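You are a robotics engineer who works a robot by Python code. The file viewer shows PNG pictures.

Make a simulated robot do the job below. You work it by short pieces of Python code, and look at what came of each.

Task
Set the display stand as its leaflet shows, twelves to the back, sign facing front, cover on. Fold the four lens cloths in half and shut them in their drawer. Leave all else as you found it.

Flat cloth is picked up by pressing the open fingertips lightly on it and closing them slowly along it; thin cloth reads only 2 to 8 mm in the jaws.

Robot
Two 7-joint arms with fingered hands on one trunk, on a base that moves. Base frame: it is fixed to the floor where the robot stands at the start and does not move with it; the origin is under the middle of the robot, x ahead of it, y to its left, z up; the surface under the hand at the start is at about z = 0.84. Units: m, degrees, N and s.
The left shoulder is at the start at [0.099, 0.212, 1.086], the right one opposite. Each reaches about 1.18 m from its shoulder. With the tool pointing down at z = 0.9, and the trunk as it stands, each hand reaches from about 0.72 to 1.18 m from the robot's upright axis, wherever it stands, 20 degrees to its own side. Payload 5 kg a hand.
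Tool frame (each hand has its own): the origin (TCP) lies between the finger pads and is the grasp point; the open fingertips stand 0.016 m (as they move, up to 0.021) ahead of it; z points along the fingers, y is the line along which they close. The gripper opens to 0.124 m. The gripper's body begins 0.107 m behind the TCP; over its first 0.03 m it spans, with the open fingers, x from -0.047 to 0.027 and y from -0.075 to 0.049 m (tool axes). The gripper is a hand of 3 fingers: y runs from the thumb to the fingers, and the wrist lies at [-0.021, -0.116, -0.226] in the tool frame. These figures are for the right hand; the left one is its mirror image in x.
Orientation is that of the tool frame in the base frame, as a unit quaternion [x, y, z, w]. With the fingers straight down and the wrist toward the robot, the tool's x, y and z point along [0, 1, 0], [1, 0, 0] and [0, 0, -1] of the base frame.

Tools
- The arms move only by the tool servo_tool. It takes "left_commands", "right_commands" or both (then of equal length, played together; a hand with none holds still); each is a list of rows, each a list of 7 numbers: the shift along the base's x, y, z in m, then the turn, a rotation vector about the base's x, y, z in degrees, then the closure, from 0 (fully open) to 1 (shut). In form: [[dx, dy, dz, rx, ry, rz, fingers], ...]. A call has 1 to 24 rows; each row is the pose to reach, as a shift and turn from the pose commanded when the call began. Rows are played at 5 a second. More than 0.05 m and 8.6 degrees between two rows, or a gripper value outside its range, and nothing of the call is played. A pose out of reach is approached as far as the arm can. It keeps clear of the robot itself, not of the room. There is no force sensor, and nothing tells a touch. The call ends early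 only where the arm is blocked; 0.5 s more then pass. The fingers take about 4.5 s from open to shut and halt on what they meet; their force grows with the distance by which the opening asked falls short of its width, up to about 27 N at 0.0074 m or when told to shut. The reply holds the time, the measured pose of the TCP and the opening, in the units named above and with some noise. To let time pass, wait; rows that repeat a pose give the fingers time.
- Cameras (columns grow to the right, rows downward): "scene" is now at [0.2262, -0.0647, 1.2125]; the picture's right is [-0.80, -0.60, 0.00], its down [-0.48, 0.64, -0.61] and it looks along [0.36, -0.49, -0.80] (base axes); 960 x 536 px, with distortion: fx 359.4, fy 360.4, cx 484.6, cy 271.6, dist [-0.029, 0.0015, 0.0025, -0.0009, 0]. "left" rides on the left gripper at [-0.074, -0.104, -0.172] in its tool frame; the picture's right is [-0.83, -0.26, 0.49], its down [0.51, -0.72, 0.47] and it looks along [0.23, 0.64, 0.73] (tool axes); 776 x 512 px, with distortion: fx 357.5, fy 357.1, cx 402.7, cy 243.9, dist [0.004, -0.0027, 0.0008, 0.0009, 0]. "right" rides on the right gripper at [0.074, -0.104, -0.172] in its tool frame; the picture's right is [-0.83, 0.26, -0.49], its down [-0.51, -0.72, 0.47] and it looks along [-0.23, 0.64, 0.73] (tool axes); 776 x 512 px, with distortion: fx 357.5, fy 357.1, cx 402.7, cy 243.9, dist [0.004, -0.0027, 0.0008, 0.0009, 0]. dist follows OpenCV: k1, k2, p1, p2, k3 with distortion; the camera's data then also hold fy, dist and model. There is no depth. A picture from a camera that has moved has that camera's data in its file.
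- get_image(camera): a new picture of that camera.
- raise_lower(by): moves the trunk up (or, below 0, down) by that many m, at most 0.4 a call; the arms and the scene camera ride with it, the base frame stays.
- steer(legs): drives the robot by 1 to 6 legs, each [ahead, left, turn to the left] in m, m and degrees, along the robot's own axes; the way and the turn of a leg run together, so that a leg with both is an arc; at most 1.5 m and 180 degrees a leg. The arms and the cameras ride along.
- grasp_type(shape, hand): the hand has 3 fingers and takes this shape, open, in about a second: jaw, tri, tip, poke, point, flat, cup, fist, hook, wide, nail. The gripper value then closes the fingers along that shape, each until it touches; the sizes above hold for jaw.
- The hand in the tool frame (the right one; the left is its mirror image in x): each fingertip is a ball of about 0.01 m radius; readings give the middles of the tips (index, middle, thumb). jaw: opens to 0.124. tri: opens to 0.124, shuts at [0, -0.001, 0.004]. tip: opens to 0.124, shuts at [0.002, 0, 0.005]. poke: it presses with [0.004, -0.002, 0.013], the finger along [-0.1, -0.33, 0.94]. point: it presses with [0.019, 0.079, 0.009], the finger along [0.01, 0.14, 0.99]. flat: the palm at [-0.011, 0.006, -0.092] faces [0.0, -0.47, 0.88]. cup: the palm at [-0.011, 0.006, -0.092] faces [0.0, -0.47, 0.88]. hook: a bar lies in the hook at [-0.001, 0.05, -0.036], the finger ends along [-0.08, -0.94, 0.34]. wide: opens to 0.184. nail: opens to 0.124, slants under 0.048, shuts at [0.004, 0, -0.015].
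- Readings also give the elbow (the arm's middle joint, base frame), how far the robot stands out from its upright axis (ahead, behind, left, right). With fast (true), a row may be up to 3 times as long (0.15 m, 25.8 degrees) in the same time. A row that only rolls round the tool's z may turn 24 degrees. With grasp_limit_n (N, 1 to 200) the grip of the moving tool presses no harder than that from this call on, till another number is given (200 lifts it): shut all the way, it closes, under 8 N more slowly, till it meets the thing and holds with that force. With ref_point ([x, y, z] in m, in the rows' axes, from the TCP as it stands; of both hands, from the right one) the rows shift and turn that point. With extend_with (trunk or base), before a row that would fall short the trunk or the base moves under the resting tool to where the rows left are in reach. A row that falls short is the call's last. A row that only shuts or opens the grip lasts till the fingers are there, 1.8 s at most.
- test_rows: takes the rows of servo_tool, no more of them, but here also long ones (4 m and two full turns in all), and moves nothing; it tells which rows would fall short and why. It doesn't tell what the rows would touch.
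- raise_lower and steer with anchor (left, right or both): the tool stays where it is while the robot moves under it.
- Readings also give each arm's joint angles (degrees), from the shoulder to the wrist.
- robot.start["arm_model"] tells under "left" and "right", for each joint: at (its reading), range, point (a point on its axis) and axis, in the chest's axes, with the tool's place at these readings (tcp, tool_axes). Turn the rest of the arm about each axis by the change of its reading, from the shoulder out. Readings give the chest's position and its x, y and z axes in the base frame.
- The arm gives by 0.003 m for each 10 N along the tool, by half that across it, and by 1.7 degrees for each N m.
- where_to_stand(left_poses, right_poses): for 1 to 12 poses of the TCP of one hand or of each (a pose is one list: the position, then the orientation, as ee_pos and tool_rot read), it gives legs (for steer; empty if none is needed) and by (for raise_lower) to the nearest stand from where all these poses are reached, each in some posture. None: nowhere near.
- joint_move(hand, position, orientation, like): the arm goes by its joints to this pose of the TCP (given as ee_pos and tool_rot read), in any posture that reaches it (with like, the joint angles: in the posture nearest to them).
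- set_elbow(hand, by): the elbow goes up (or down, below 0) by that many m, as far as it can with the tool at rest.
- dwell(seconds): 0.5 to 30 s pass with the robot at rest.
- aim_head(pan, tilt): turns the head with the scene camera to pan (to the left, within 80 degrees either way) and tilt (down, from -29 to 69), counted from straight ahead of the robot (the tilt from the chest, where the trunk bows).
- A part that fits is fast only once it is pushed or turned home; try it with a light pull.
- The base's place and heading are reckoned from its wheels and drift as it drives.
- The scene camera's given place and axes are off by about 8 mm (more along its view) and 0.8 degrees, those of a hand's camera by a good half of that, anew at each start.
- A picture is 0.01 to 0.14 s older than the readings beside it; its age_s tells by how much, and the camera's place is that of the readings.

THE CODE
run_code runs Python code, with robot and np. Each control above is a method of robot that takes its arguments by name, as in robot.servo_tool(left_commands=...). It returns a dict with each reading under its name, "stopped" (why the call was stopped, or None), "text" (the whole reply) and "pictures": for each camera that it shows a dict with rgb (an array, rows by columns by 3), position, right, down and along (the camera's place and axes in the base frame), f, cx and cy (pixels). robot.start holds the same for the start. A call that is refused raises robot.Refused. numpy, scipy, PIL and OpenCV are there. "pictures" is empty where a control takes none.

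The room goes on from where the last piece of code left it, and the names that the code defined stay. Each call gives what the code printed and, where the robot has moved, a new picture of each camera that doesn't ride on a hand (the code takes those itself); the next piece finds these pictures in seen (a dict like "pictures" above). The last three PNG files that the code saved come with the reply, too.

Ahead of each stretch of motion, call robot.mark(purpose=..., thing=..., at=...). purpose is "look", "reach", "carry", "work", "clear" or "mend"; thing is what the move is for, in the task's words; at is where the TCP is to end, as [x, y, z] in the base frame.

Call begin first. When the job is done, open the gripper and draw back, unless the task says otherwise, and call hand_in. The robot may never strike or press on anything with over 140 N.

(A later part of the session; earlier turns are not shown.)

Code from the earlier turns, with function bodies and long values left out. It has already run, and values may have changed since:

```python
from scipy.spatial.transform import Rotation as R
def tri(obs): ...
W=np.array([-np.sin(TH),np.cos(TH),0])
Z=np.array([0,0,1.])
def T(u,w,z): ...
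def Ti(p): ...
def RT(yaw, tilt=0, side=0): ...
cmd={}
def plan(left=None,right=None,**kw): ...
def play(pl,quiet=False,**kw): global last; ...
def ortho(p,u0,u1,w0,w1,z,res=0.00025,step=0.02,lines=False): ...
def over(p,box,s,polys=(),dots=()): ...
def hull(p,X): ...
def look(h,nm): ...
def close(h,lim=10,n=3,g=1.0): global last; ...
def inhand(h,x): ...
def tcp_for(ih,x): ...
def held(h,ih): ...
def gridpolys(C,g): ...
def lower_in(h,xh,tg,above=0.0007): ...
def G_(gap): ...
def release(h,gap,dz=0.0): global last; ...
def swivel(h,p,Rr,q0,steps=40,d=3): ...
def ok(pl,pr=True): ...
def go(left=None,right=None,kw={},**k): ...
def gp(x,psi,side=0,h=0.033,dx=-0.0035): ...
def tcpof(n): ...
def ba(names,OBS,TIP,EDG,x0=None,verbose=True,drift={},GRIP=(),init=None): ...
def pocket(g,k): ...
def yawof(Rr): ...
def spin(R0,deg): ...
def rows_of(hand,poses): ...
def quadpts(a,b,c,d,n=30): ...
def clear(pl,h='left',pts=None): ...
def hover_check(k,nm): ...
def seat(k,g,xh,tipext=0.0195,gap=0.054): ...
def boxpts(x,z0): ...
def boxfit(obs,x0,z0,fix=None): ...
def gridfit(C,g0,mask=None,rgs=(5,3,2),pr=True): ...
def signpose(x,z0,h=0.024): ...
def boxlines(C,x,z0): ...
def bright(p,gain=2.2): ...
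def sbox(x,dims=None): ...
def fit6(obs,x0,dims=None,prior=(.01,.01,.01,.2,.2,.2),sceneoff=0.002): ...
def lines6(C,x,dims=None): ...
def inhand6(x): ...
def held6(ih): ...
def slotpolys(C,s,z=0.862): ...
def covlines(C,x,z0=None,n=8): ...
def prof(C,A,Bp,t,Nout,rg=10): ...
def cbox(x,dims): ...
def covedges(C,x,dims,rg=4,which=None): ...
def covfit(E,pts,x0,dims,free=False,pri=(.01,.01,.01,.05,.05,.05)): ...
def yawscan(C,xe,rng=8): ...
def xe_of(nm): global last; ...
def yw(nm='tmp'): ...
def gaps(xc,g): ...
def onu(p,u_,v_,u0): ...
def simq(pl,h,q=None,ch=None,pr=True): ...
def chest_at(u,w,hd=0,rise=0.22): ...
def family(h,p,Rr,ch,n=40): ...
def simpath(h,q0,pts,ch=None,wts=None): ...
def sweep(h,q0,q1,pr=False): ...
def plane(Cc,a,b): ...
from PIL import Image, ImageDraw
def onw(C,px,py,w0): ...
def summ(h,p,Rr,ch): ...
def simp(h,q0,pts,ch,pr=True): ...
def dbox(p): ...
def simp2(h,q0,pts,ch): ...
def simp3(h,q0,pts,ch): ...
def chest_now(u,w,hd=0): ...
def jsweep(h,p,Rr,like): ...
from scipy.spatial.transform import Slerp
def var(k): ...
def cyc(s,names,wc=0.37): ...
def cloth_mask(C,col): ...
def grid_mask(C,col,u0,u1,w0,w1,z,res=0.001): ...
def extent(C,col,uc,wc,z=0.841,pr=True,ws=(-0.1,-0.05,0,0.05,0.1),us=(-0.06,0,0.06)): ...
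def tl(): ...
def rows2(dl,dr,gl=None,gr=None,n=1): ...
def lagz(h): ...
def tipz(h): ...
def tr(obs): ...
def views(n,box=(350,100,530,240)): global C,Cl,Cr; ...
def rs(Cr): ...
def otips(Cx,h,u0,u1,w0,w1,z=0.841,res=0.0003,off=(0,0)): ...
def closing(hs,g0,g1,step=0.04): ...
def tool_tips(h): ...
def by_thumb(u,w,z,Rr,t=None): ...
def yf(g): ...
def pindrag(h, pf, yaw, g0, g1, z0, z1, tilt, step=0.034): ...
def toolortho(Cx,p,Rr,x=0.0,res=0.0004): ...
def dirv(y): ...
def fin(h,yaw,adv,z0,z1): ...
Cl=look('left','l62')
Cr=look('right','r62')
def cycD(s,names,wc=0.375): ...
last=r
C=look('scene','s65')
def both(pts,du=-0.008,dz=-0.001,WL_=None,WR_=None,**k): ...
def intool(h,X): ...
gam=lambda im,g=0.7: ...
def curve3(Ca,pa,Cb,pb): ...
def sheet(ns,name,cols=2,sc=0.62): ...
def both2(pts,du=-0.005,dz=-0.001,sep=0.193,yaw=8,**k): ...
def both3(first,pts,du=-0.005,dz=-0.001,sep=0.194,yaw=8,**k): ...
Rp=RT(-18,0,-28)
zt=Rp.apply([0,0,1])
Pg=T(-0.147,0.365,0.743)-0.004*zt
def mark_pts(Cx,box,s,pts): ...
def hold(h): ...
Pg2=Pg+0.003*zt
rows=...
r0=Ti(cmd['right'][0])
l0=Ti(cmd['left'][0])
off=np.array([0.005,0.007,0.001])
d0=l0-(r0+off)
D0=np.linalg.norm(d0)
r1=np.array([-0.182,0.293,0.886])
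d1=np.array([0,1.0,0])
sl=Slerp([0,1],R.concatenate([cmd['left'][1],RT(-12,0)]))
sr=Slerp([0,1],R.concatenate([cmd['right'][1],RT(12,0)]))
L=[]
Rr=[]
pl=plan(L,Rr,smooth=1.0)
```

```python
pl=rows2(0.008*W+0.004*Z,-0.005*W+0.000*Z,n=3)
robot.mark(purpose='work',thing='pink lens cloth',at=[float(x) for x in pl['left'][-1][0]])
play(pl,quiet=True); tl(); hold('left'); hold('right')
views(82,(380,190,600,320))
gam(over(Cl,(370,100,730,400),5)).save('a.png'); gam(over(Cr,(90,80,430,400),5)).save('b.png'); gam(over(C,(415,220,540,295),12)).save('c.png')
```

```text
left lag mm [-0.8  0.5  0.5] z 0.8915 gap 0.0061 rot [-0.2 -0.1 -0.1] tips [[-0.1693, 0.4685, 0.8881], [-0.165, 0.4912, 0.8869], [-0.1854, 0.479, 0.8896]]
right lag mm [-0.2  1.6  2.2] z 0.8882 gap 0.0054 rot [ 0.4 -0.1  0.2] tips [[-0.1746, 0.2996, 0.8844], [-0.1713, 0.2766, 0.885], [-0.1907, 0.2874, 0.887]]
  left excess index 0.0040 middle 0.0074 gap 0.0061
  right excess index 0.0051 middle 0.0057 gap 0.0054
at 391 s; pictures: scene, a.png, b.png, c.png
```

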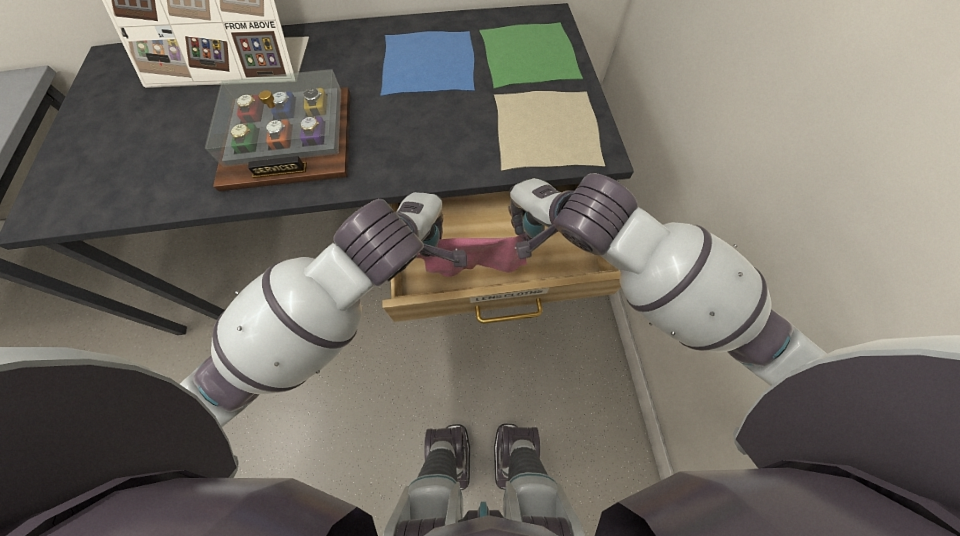

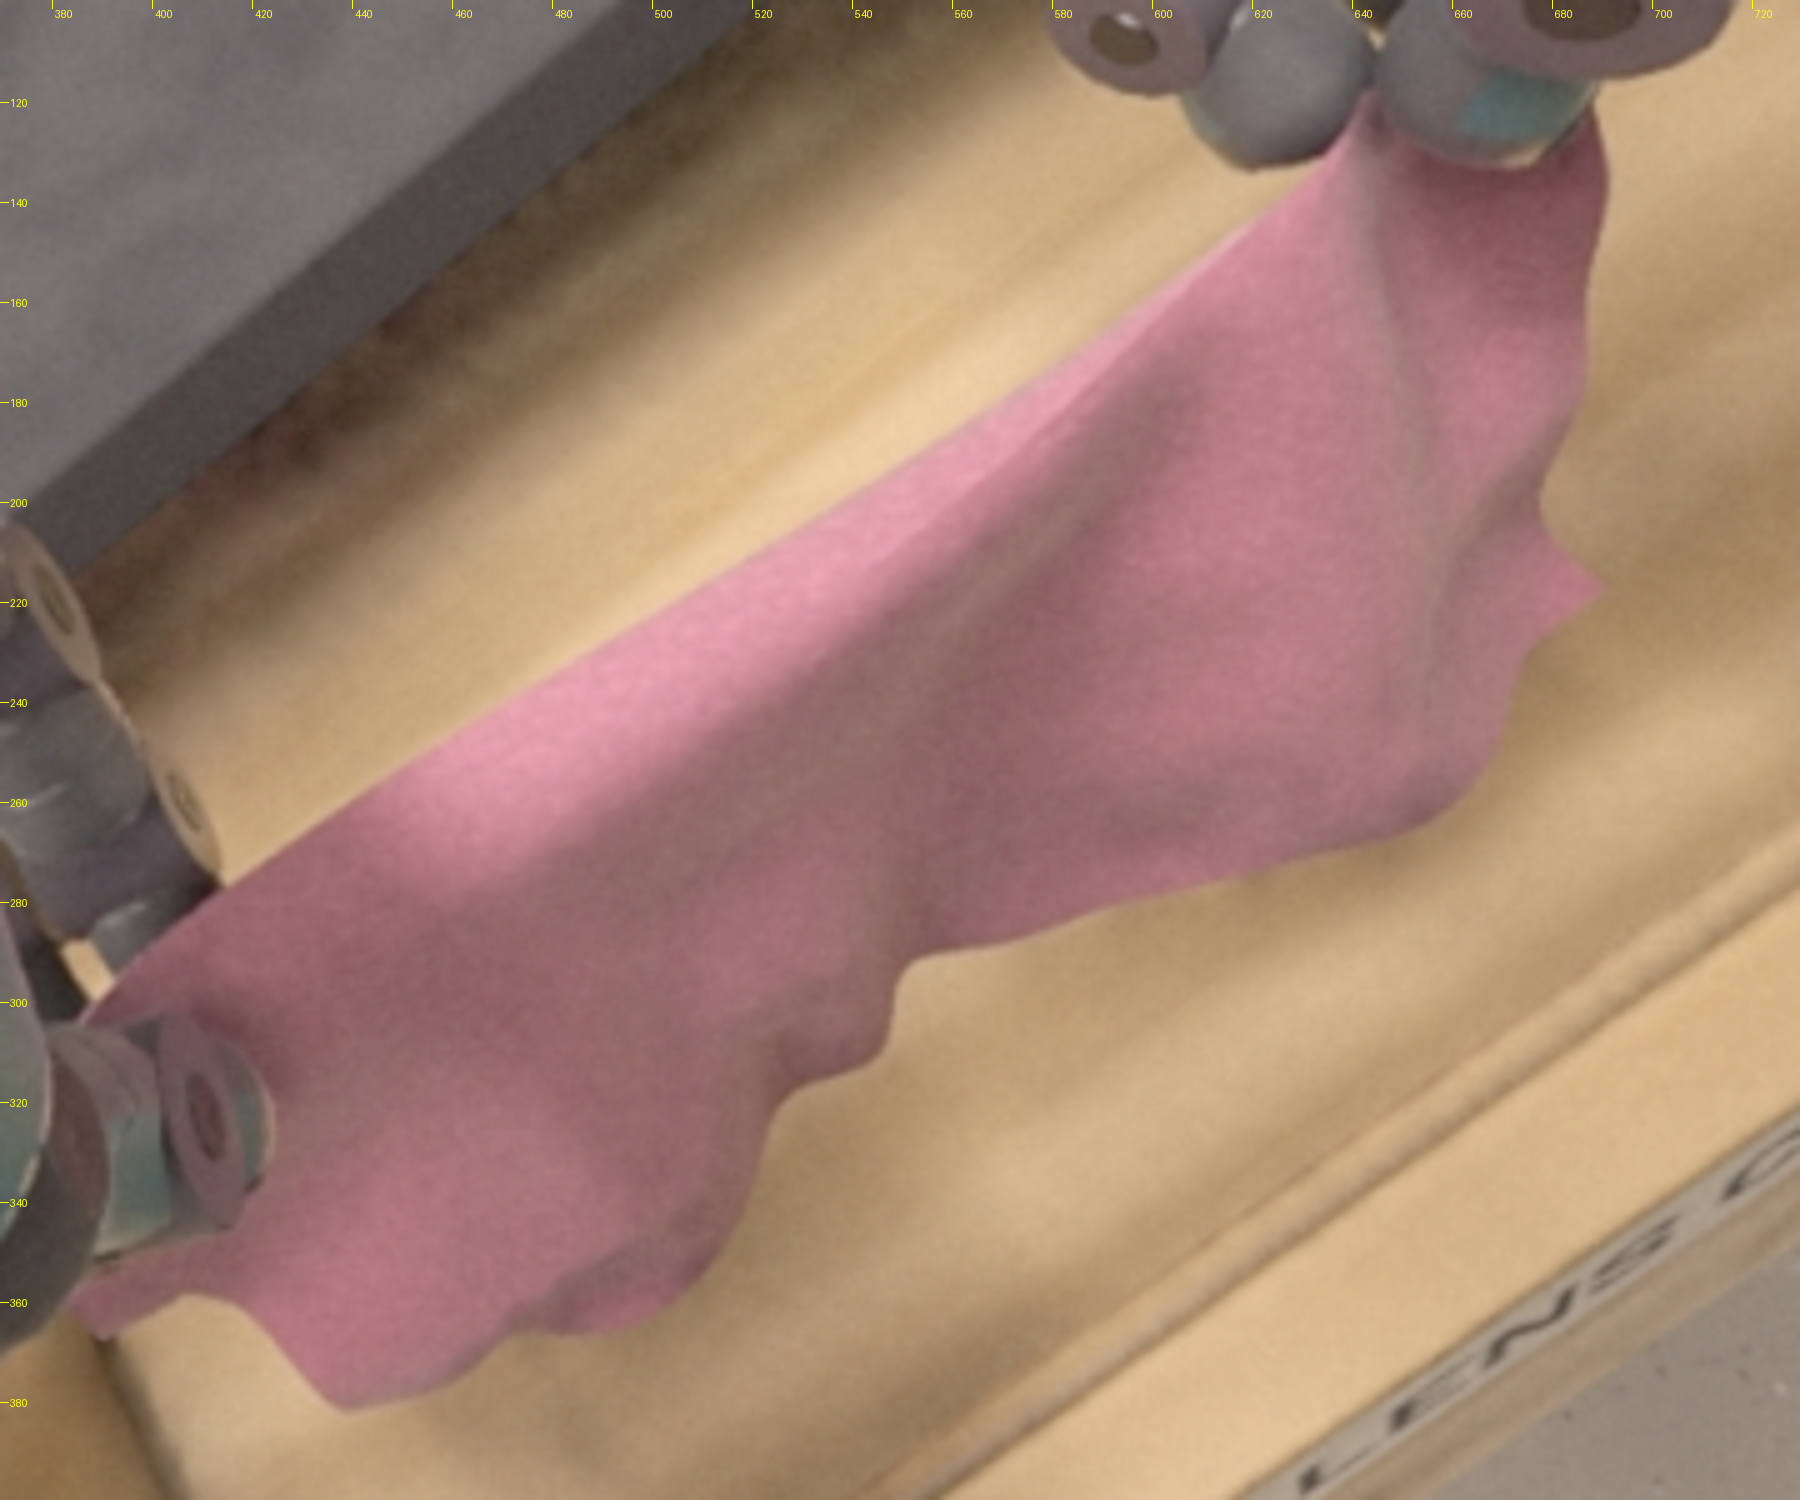

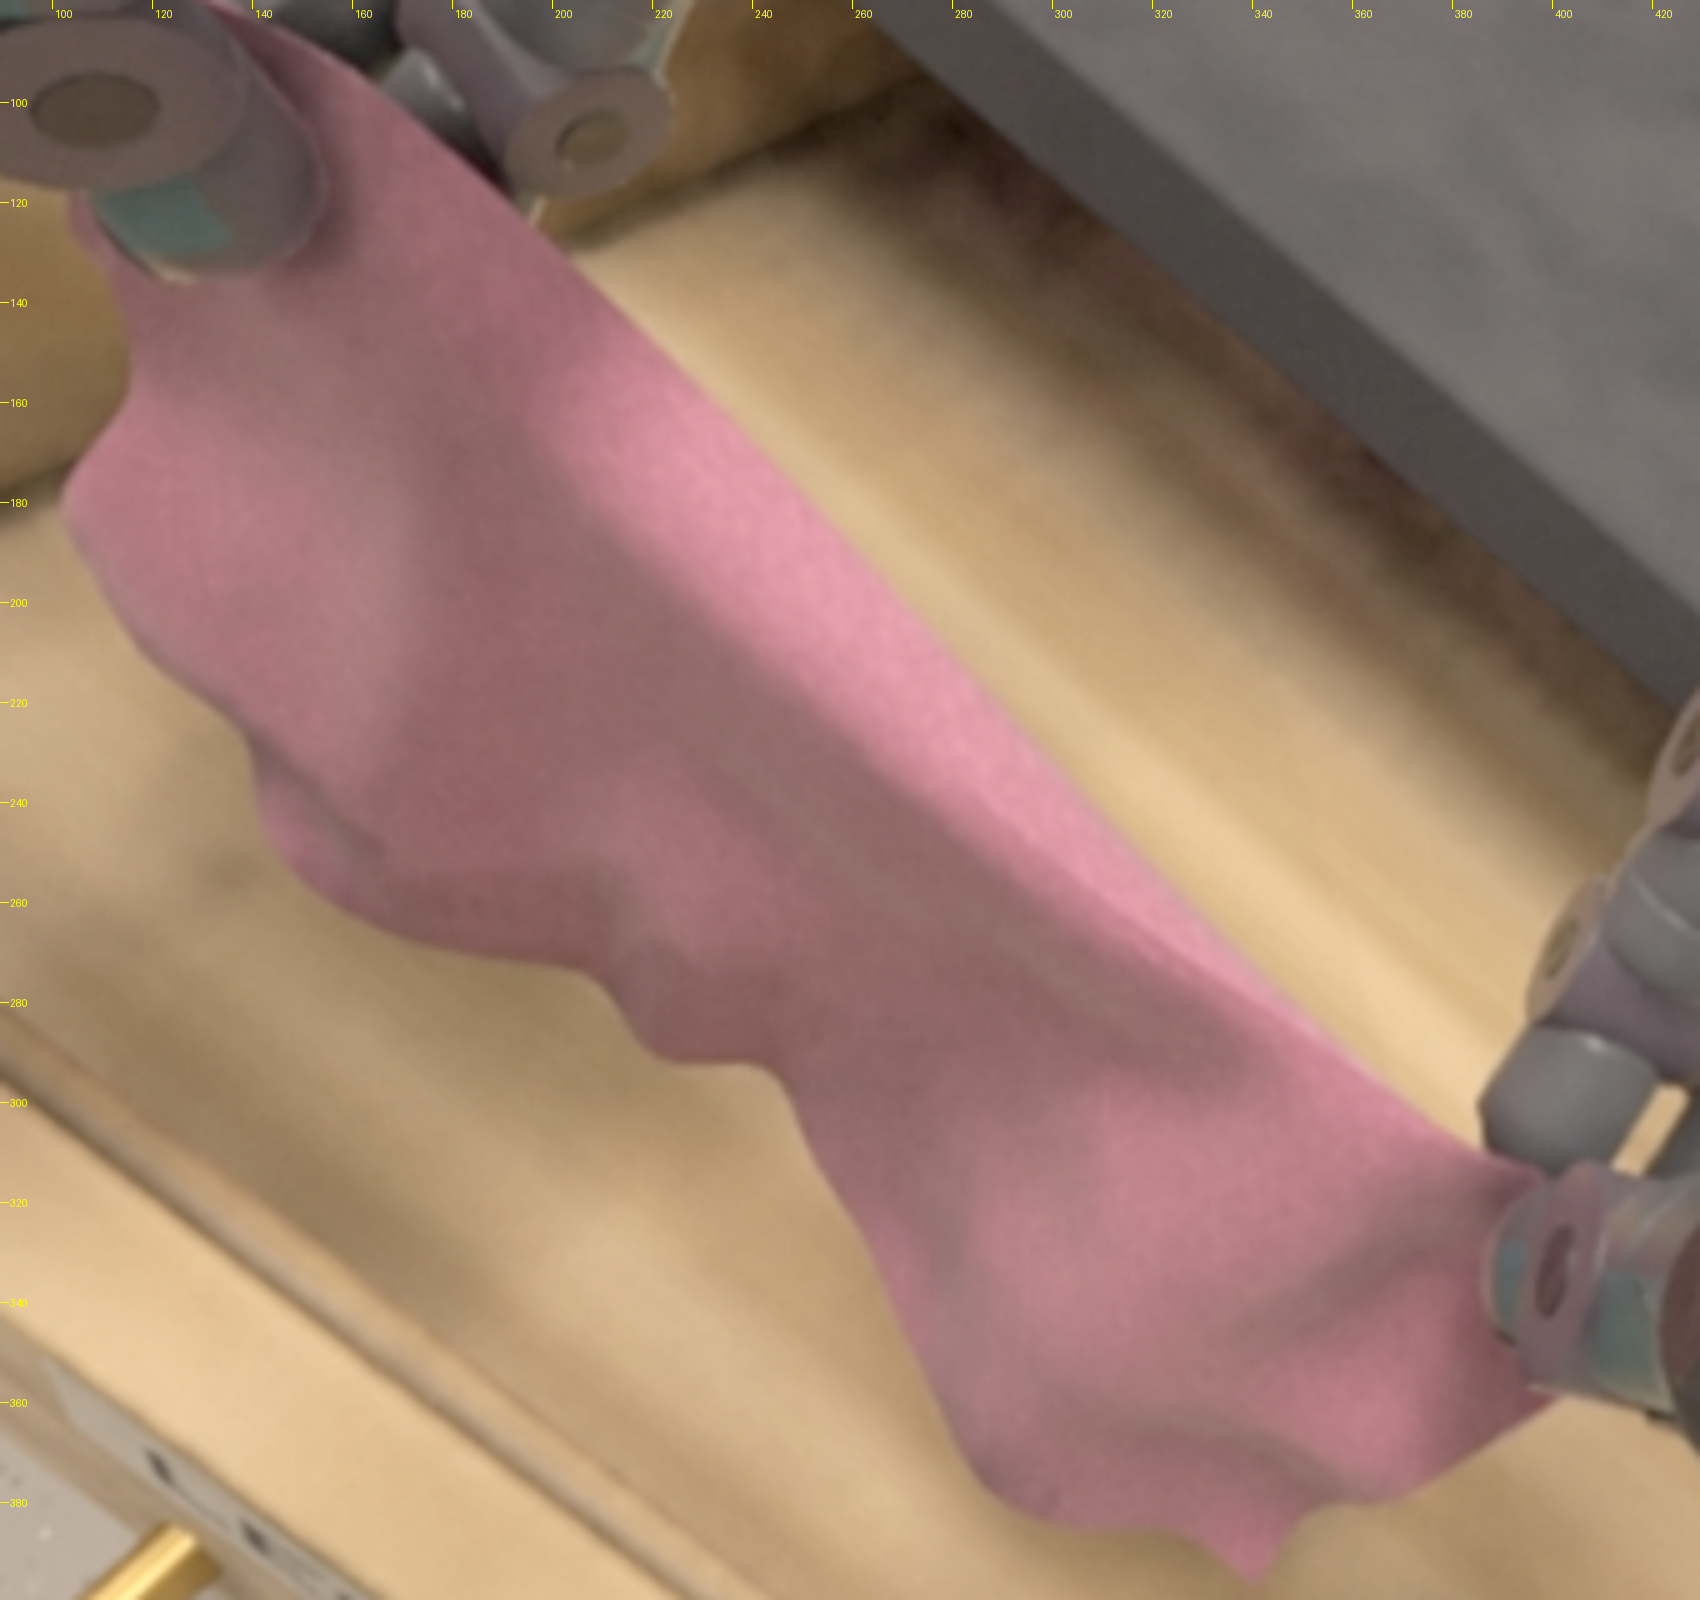

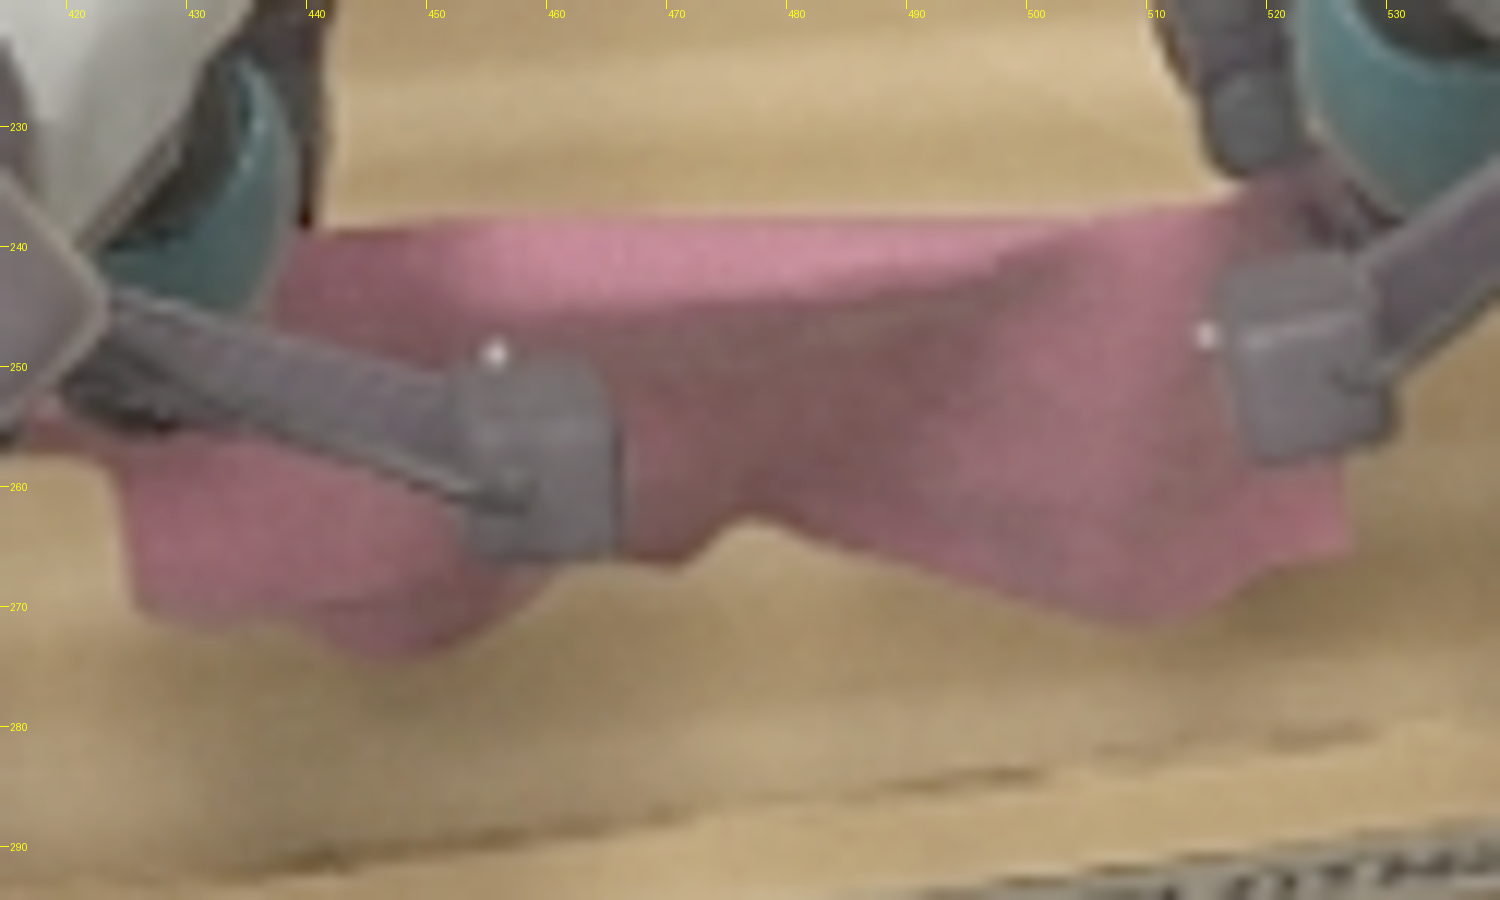

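```python
Cr2=rs(Cr)
for nm,obs in dict(NR=[(Cl,691,218),(Cr2,340,396),(C,527,265)],NL=[(Cl,438,382),(Cr2,102,181),(C,426,270.5)],notch=[(Cl,550,292),(Cr2,245,294),(C,477,262.3)],lobeR=[(Cl,660,262),(Cr2,292,381),(C,509,272)],lobeL=[(Cl,498,365),(Cr2,152,258),(C,446,274.5)],
   endL=[(Cl,390,368),(Cr2,103,124),(C,415,256)]).items():
    X,e=tri(obs); print(nm,Ti(X),e)
```

```text
NR [-0.1965  0.2809  0.7747] [[-1.5, -0.5], [0.5, 3.1], [-0.6, -0.2]]
NL [-0.1941  0.5018  0.8142] [[-1.0, 2.6], [0.9, 1.0], [0.4, -0.6]]
notch [-0.1766  0.3914  0.7766] [[1.1, -0.4], [1.7, -2.2], [-0.2, 0.8]]
lobeR [-0.2086  0.3215  0.7761] [[-0.8, -0.1], [-1.8, -0.6], [0.7, -0.1]]
lobeL [-0.1926  0.4628  0.7648] [[0.2, 0.4], [2.9, -4.5], [0.7, 1.4]]
endL [-0.1743  0.5192  0.8416] [[-1.6, 0.2], [3.1, -1.1], [0.4, 1.1]]
at 391 s; pictures: none, as the robot has not moved
```

```python
wl,wr=Ti(cmd['left'][0])[1],Ti(cmd['right'][0])[1]; print(wl,wr)
ptsB=[(-0.10,0.880,12,0.025,0.006),(-0.054,0.862,24,0.02,0.008),(-0.056,0.838,24,0.012,0.009),(-0.108,0.816,18,0.02,0.009),(-0.140,0.792,11,0.02,0.008),(-0.168,0.762,3,0.018,0.006),(-0.183,0.742,-2,0.012,0.003)]
L=[dict(p=T(u,wl,z+dz),R=RT(-12,t),v=v,w=5) for u,z,t,v,dz in ptsB]
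Rr=[dict(p=T(u-0.005,wr,z-0.001),R=RT(12,t),v=v,w=5) for u,z,t,v,dz in ptsB]
pl=plan(L,Rr,smooth=0.7)
print(len(pl['left']),ok(pl))
for h in pl: o=simq(pl,h,pr=False); print(min(x[1][1] for x in o), o[-1][0].round())
robot.mark(purpose='carry',thing='pink lens cloth',at=[float(x) for x in pl['left'][-1][0]])
play(pl)
tl(); hold('left'); hold('right')
views(83,(380,180,600,320))
```

```text
0.4779 0.288
19 True
0.888 [  5.  33. -41. 121.  -3. -72.  49.]
-0.0743 [ 12.  38. -46. 118.   9. -63.  36.]
left t 398.4 T [-0.1832  0.4782  0.7455] cmd [-0.183   0.4779  0.745 ] yaw -11.9 rot err 0.3 gap 0.0061 q [5.3, 33.3, -41.3, 121.6, -3.2, -71.6, 48.8] elb [-0.5332  0.8878  0.9619]
right t 398.4 T [-0.1885  0.2894  0.7436] cmd [-0.188  0.288  0.741] yaw 11.9 rot err 0.3 gap 0.0054 q [12.0, 37.8, -45.4, 118.6, 8.7, -62.9, 36.5] elb [-0.6215 -0.0486  0.9851]
left lag mm [-0.2  0.3  0.5] z 0.7455 gap 0.0061 rot [-0.1 -0.3  0.1] tips [[-0.1748, 0.4684, 0.7417], [-0.1707, 0.4911, 0.7406], [-0.191, 0.4787, 0.7438]]
right lag mm [-0.5  1.4  2.6] z 0.7436 gap 0.0054 rot [-0.  -0.3 -0.1] tips [[-0.181, 0.2992, 0.7394], [-0.1778, 0.2763, 0.7403], [-0.197, 0.2872, 0.7427]]
  left excess index 0.0040 middle 0.0074 gap 0.0061
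  right excess index 0.0051 middle 0.0057 gap 0.0054
at 398 s; pictures: scene, a.png, b.png
```

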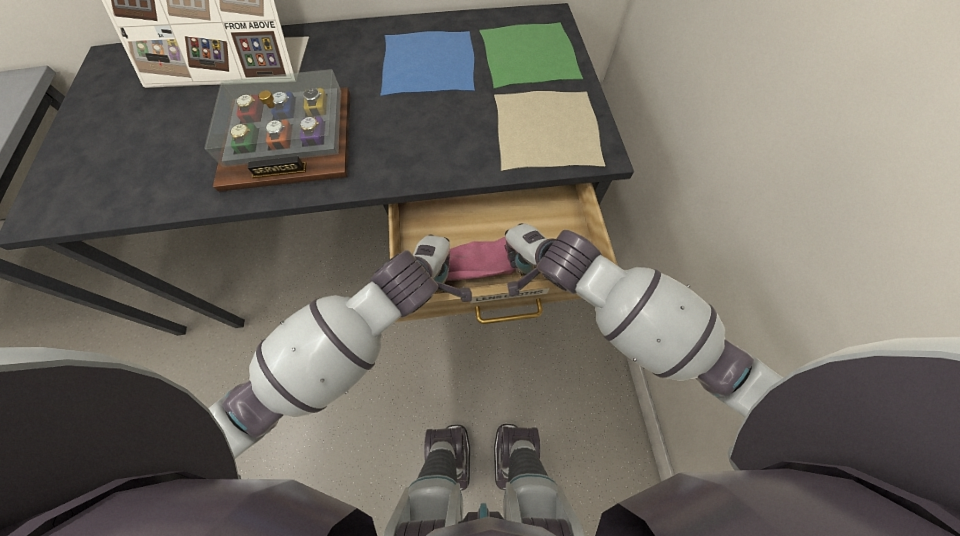

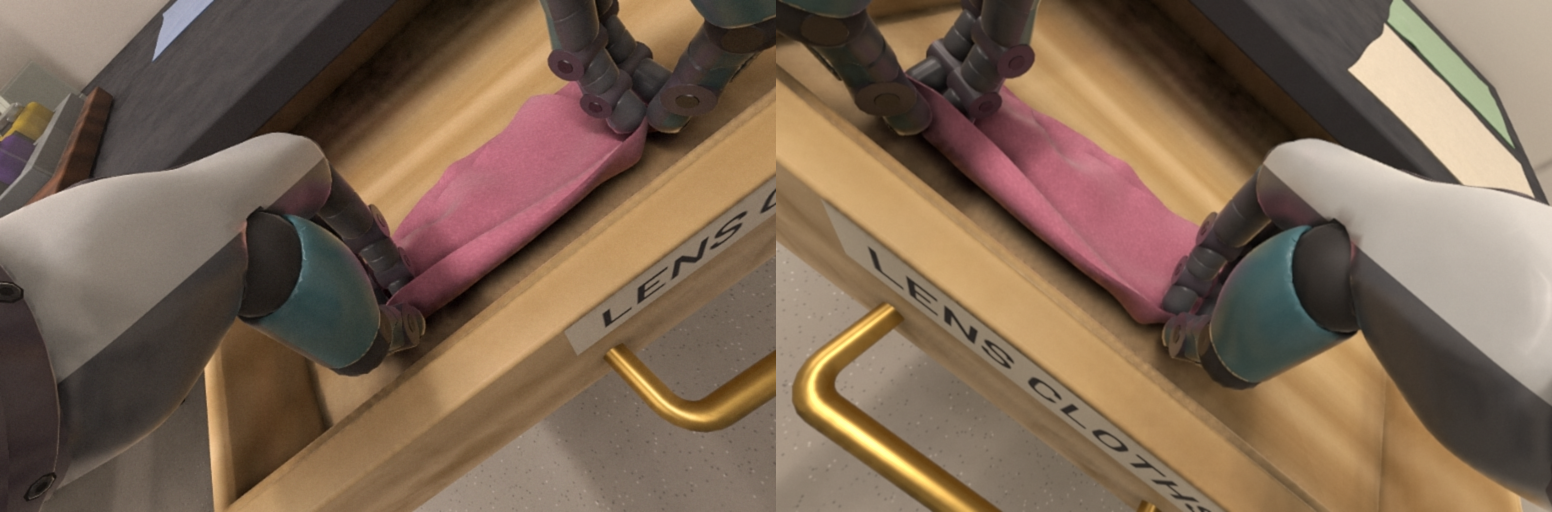

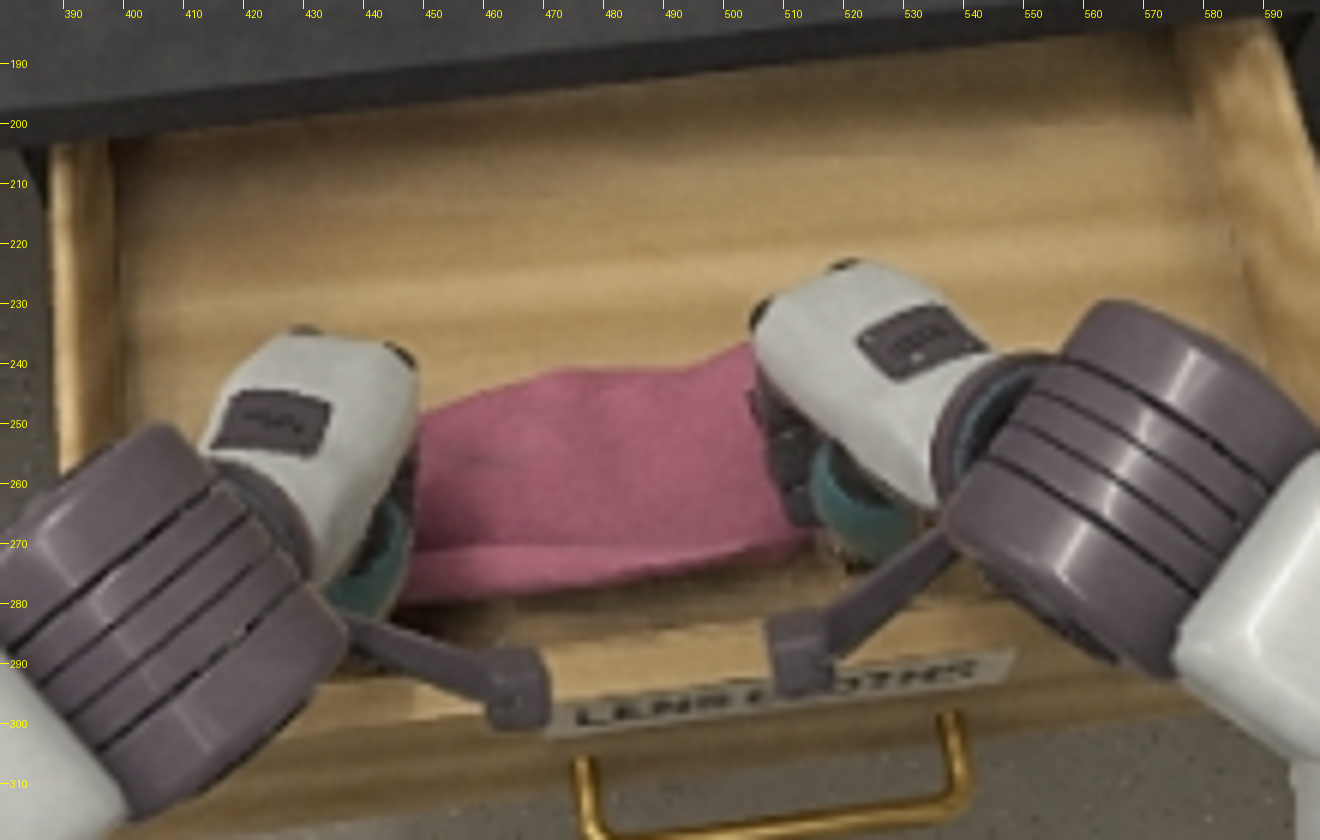

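```python
Cr2=rs(Cr)
a=ortho(Cl,-0.23,-0.04,0.24,0.54,0.721,res=0.0003,step=0.02); b=ortho(Cr2,-0.23,-0.04,0.24,0.54,0.721,res=0.0003,step=0.02)
im=Image.new('RGB',(a.width,a.height*2)); im.paste(a,(0,0)); im.paste(b,(0,a.height)); gam(im).save('c.png')
gam(over(Cl,(370,60,690,340),5)).save('a.png'); gam(over(Cr,(120,60,440,340),5)).save('b.png')
```

```text
at 398 s; pictures: c.png, a.png, b.png
```

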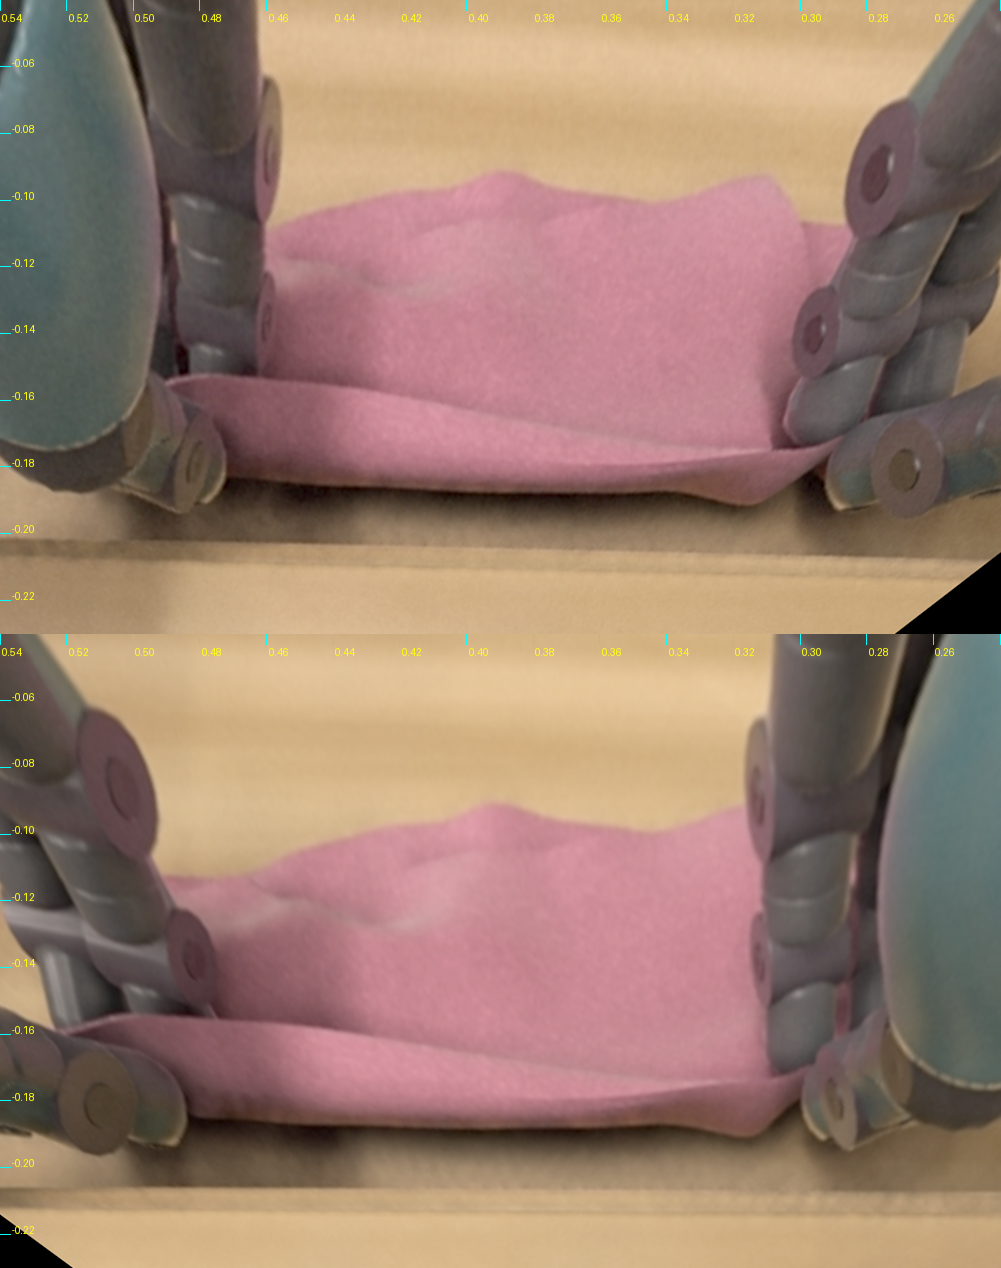

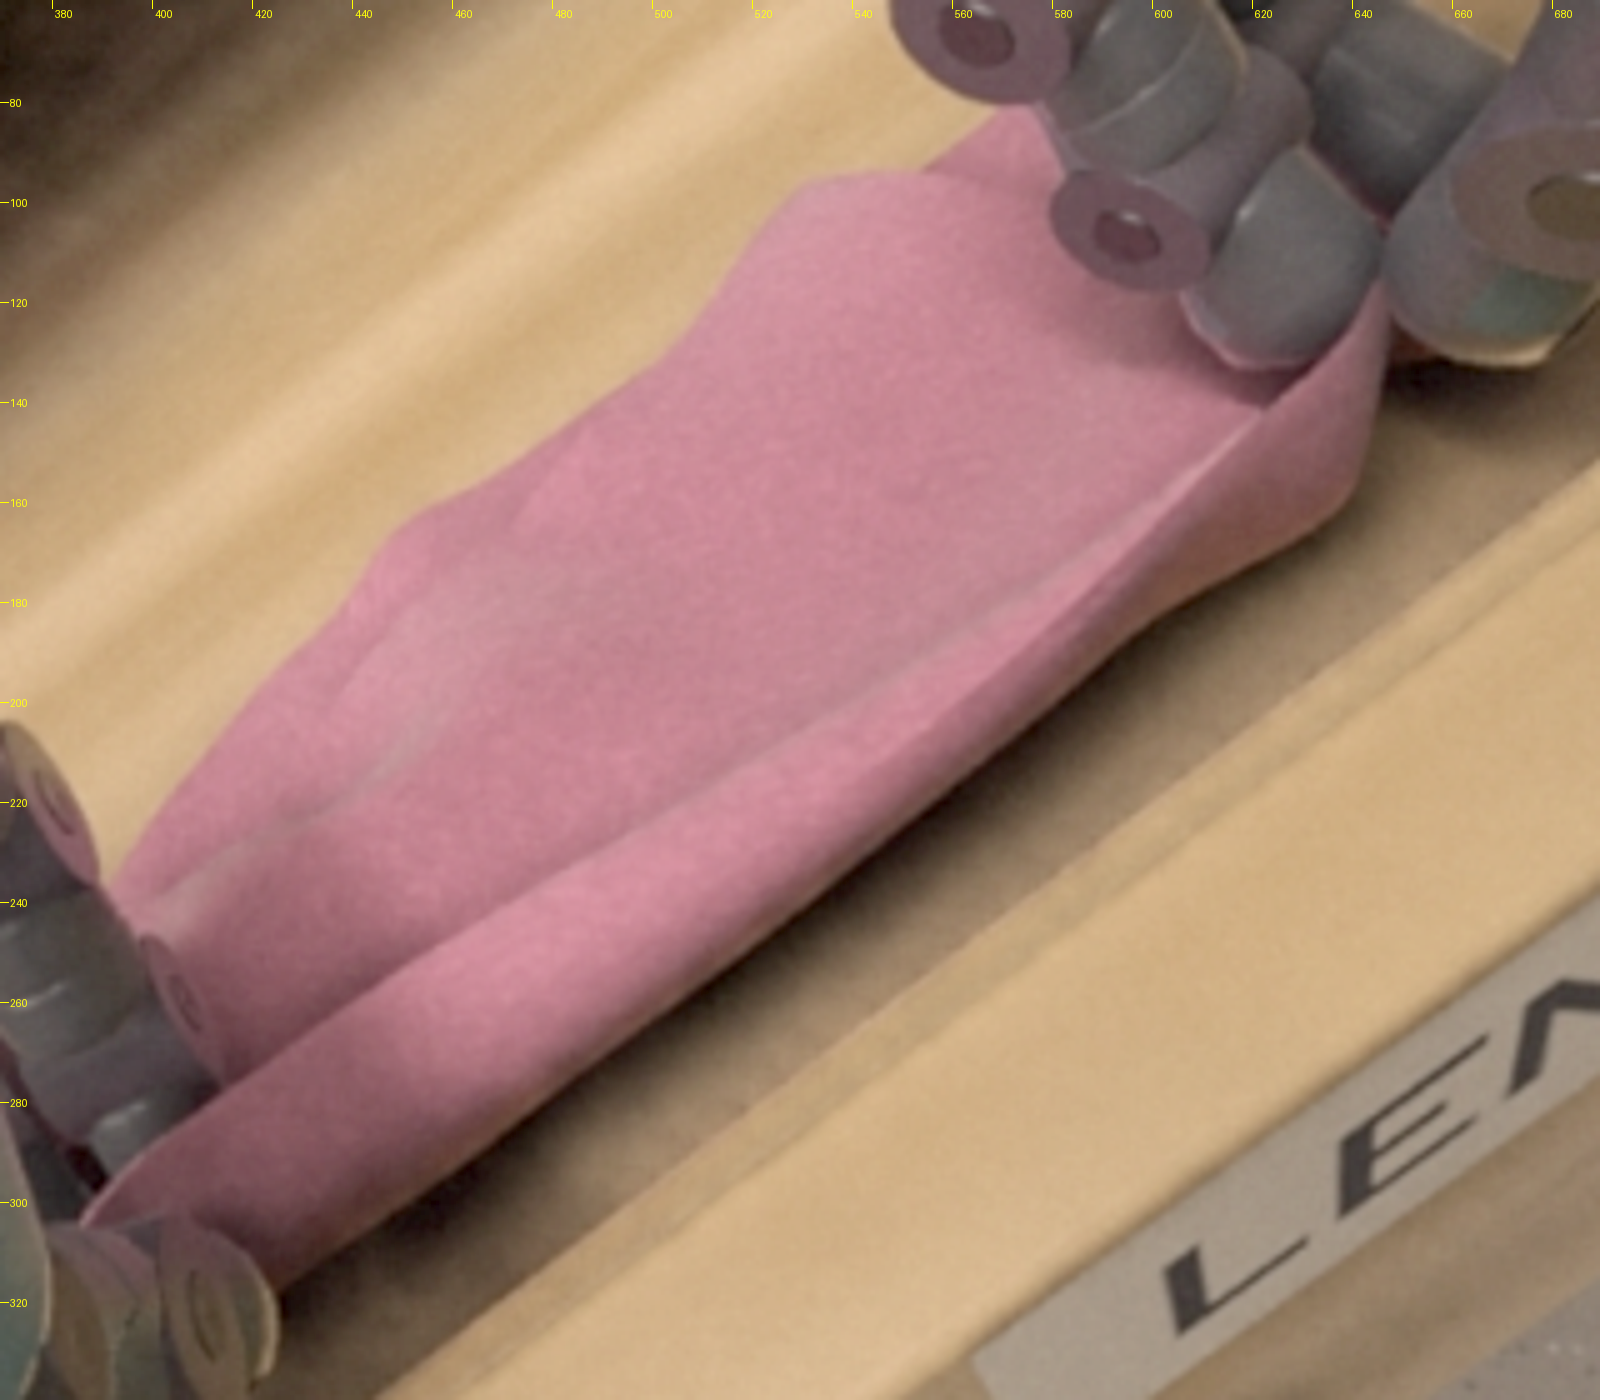

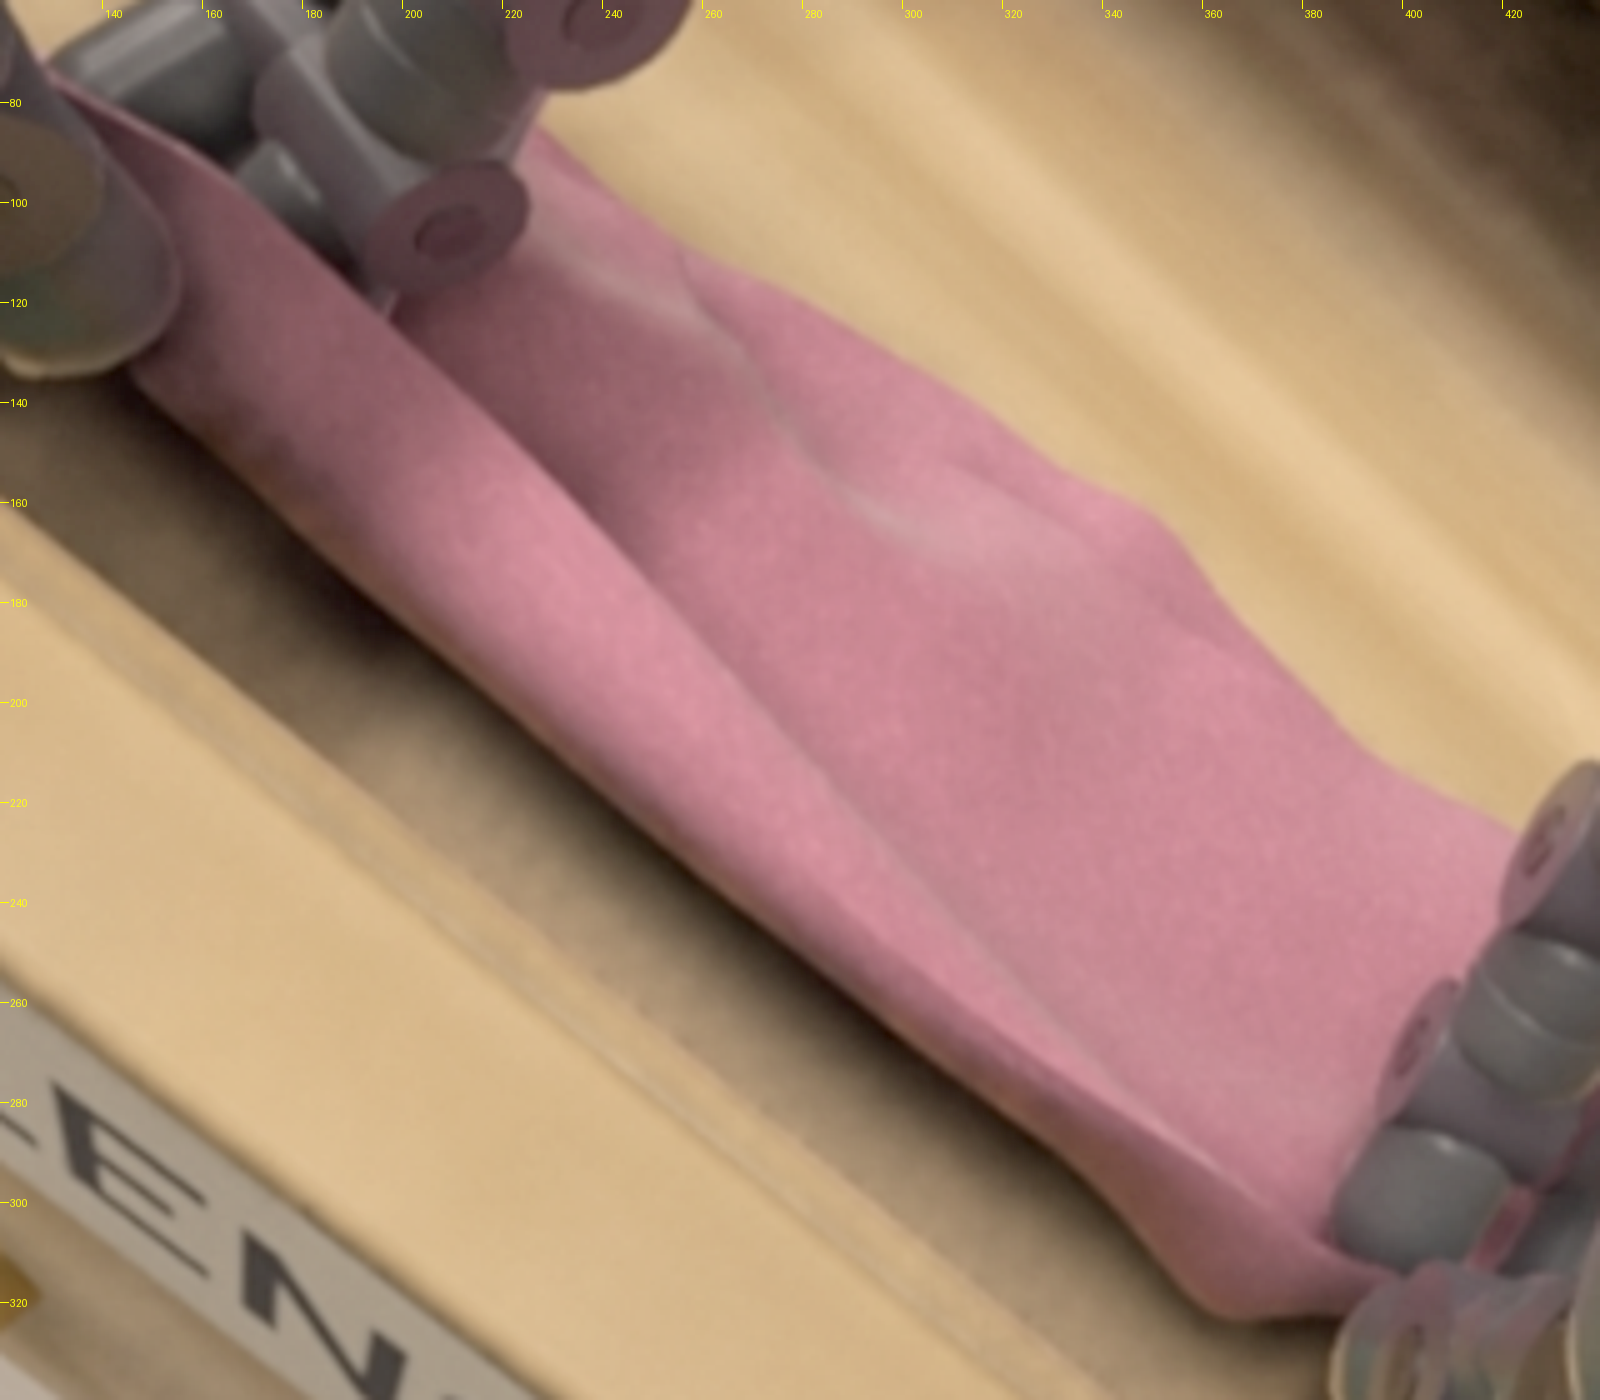

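```python
cl,cr=Ti(cmd['left'][0]),Ti(cmd['right'][0])
def rel(c,yaw):
    return [dict(p=T(c[0]+0.003,c[1],c[2]-0.002),g=0.90,n=2.5),dict(p=T(c[0]+0.007,c[1],c[2]+0.001),g=0.82,n=2),dict(p=T(c[0]+0.004,c[1],c[2]+0.06),g=0.78,v=0.025,R=RT(yaw,-4)),dict(p=T(-0.15,c[1],0.885),g=0.68,v=0.04,R=RT(yaw,0))]
pl=plan(rel(cl,-12),rel(cr,12),smooth=0.5)
print(len(pl['left']),ok(pl))
robot.mark(purpose='clear',thing='pink lens cloth',at=[float(x) for x in pl['left'][-1][0]])
play(pl)
views(84,(380,180,600,320))
Cr2=rs(Cr)
a=ortho(Cl,-0.24,-0.04,0.24,0.54,0.721,res=0.0003,step=0.02); b=ortho(Cr2,-0.24,-0.04,0.24,0.54,0.721,res=0.0003,step=0.02)
im=Image.new('RGB',(a.width,a.height*2)); im.paste(a,(0,0)); im.paste(b,(0,a.height)); gam(im).save('c.png')
```

```text
11 True
left t 401.1 T [-0.1509  0.479   0.8849] cmd [-0.15    0.4779  0.885 ] yaw -11.8 rot err 0.3 gap 0.0382 q [13.6, 34.0, -37.4, 133.1, 5.6, -87.0, 45.6] elb [-0.4723  0.8862  0.973 ]
right t 401.1 T [-0.1509  0.2883  0.8859] cmd [-0.15   0.288  0.885] yaw 12.0 rot err 0.0 gap 0.0382 q [21.0, 38.4, -41.4, 129.1, 18.1, -77.4, 35.4] elb [-0.5621 -0.0622  1.0031]
at 401 s; pictures: scene, a.png, b.png, c.png
```

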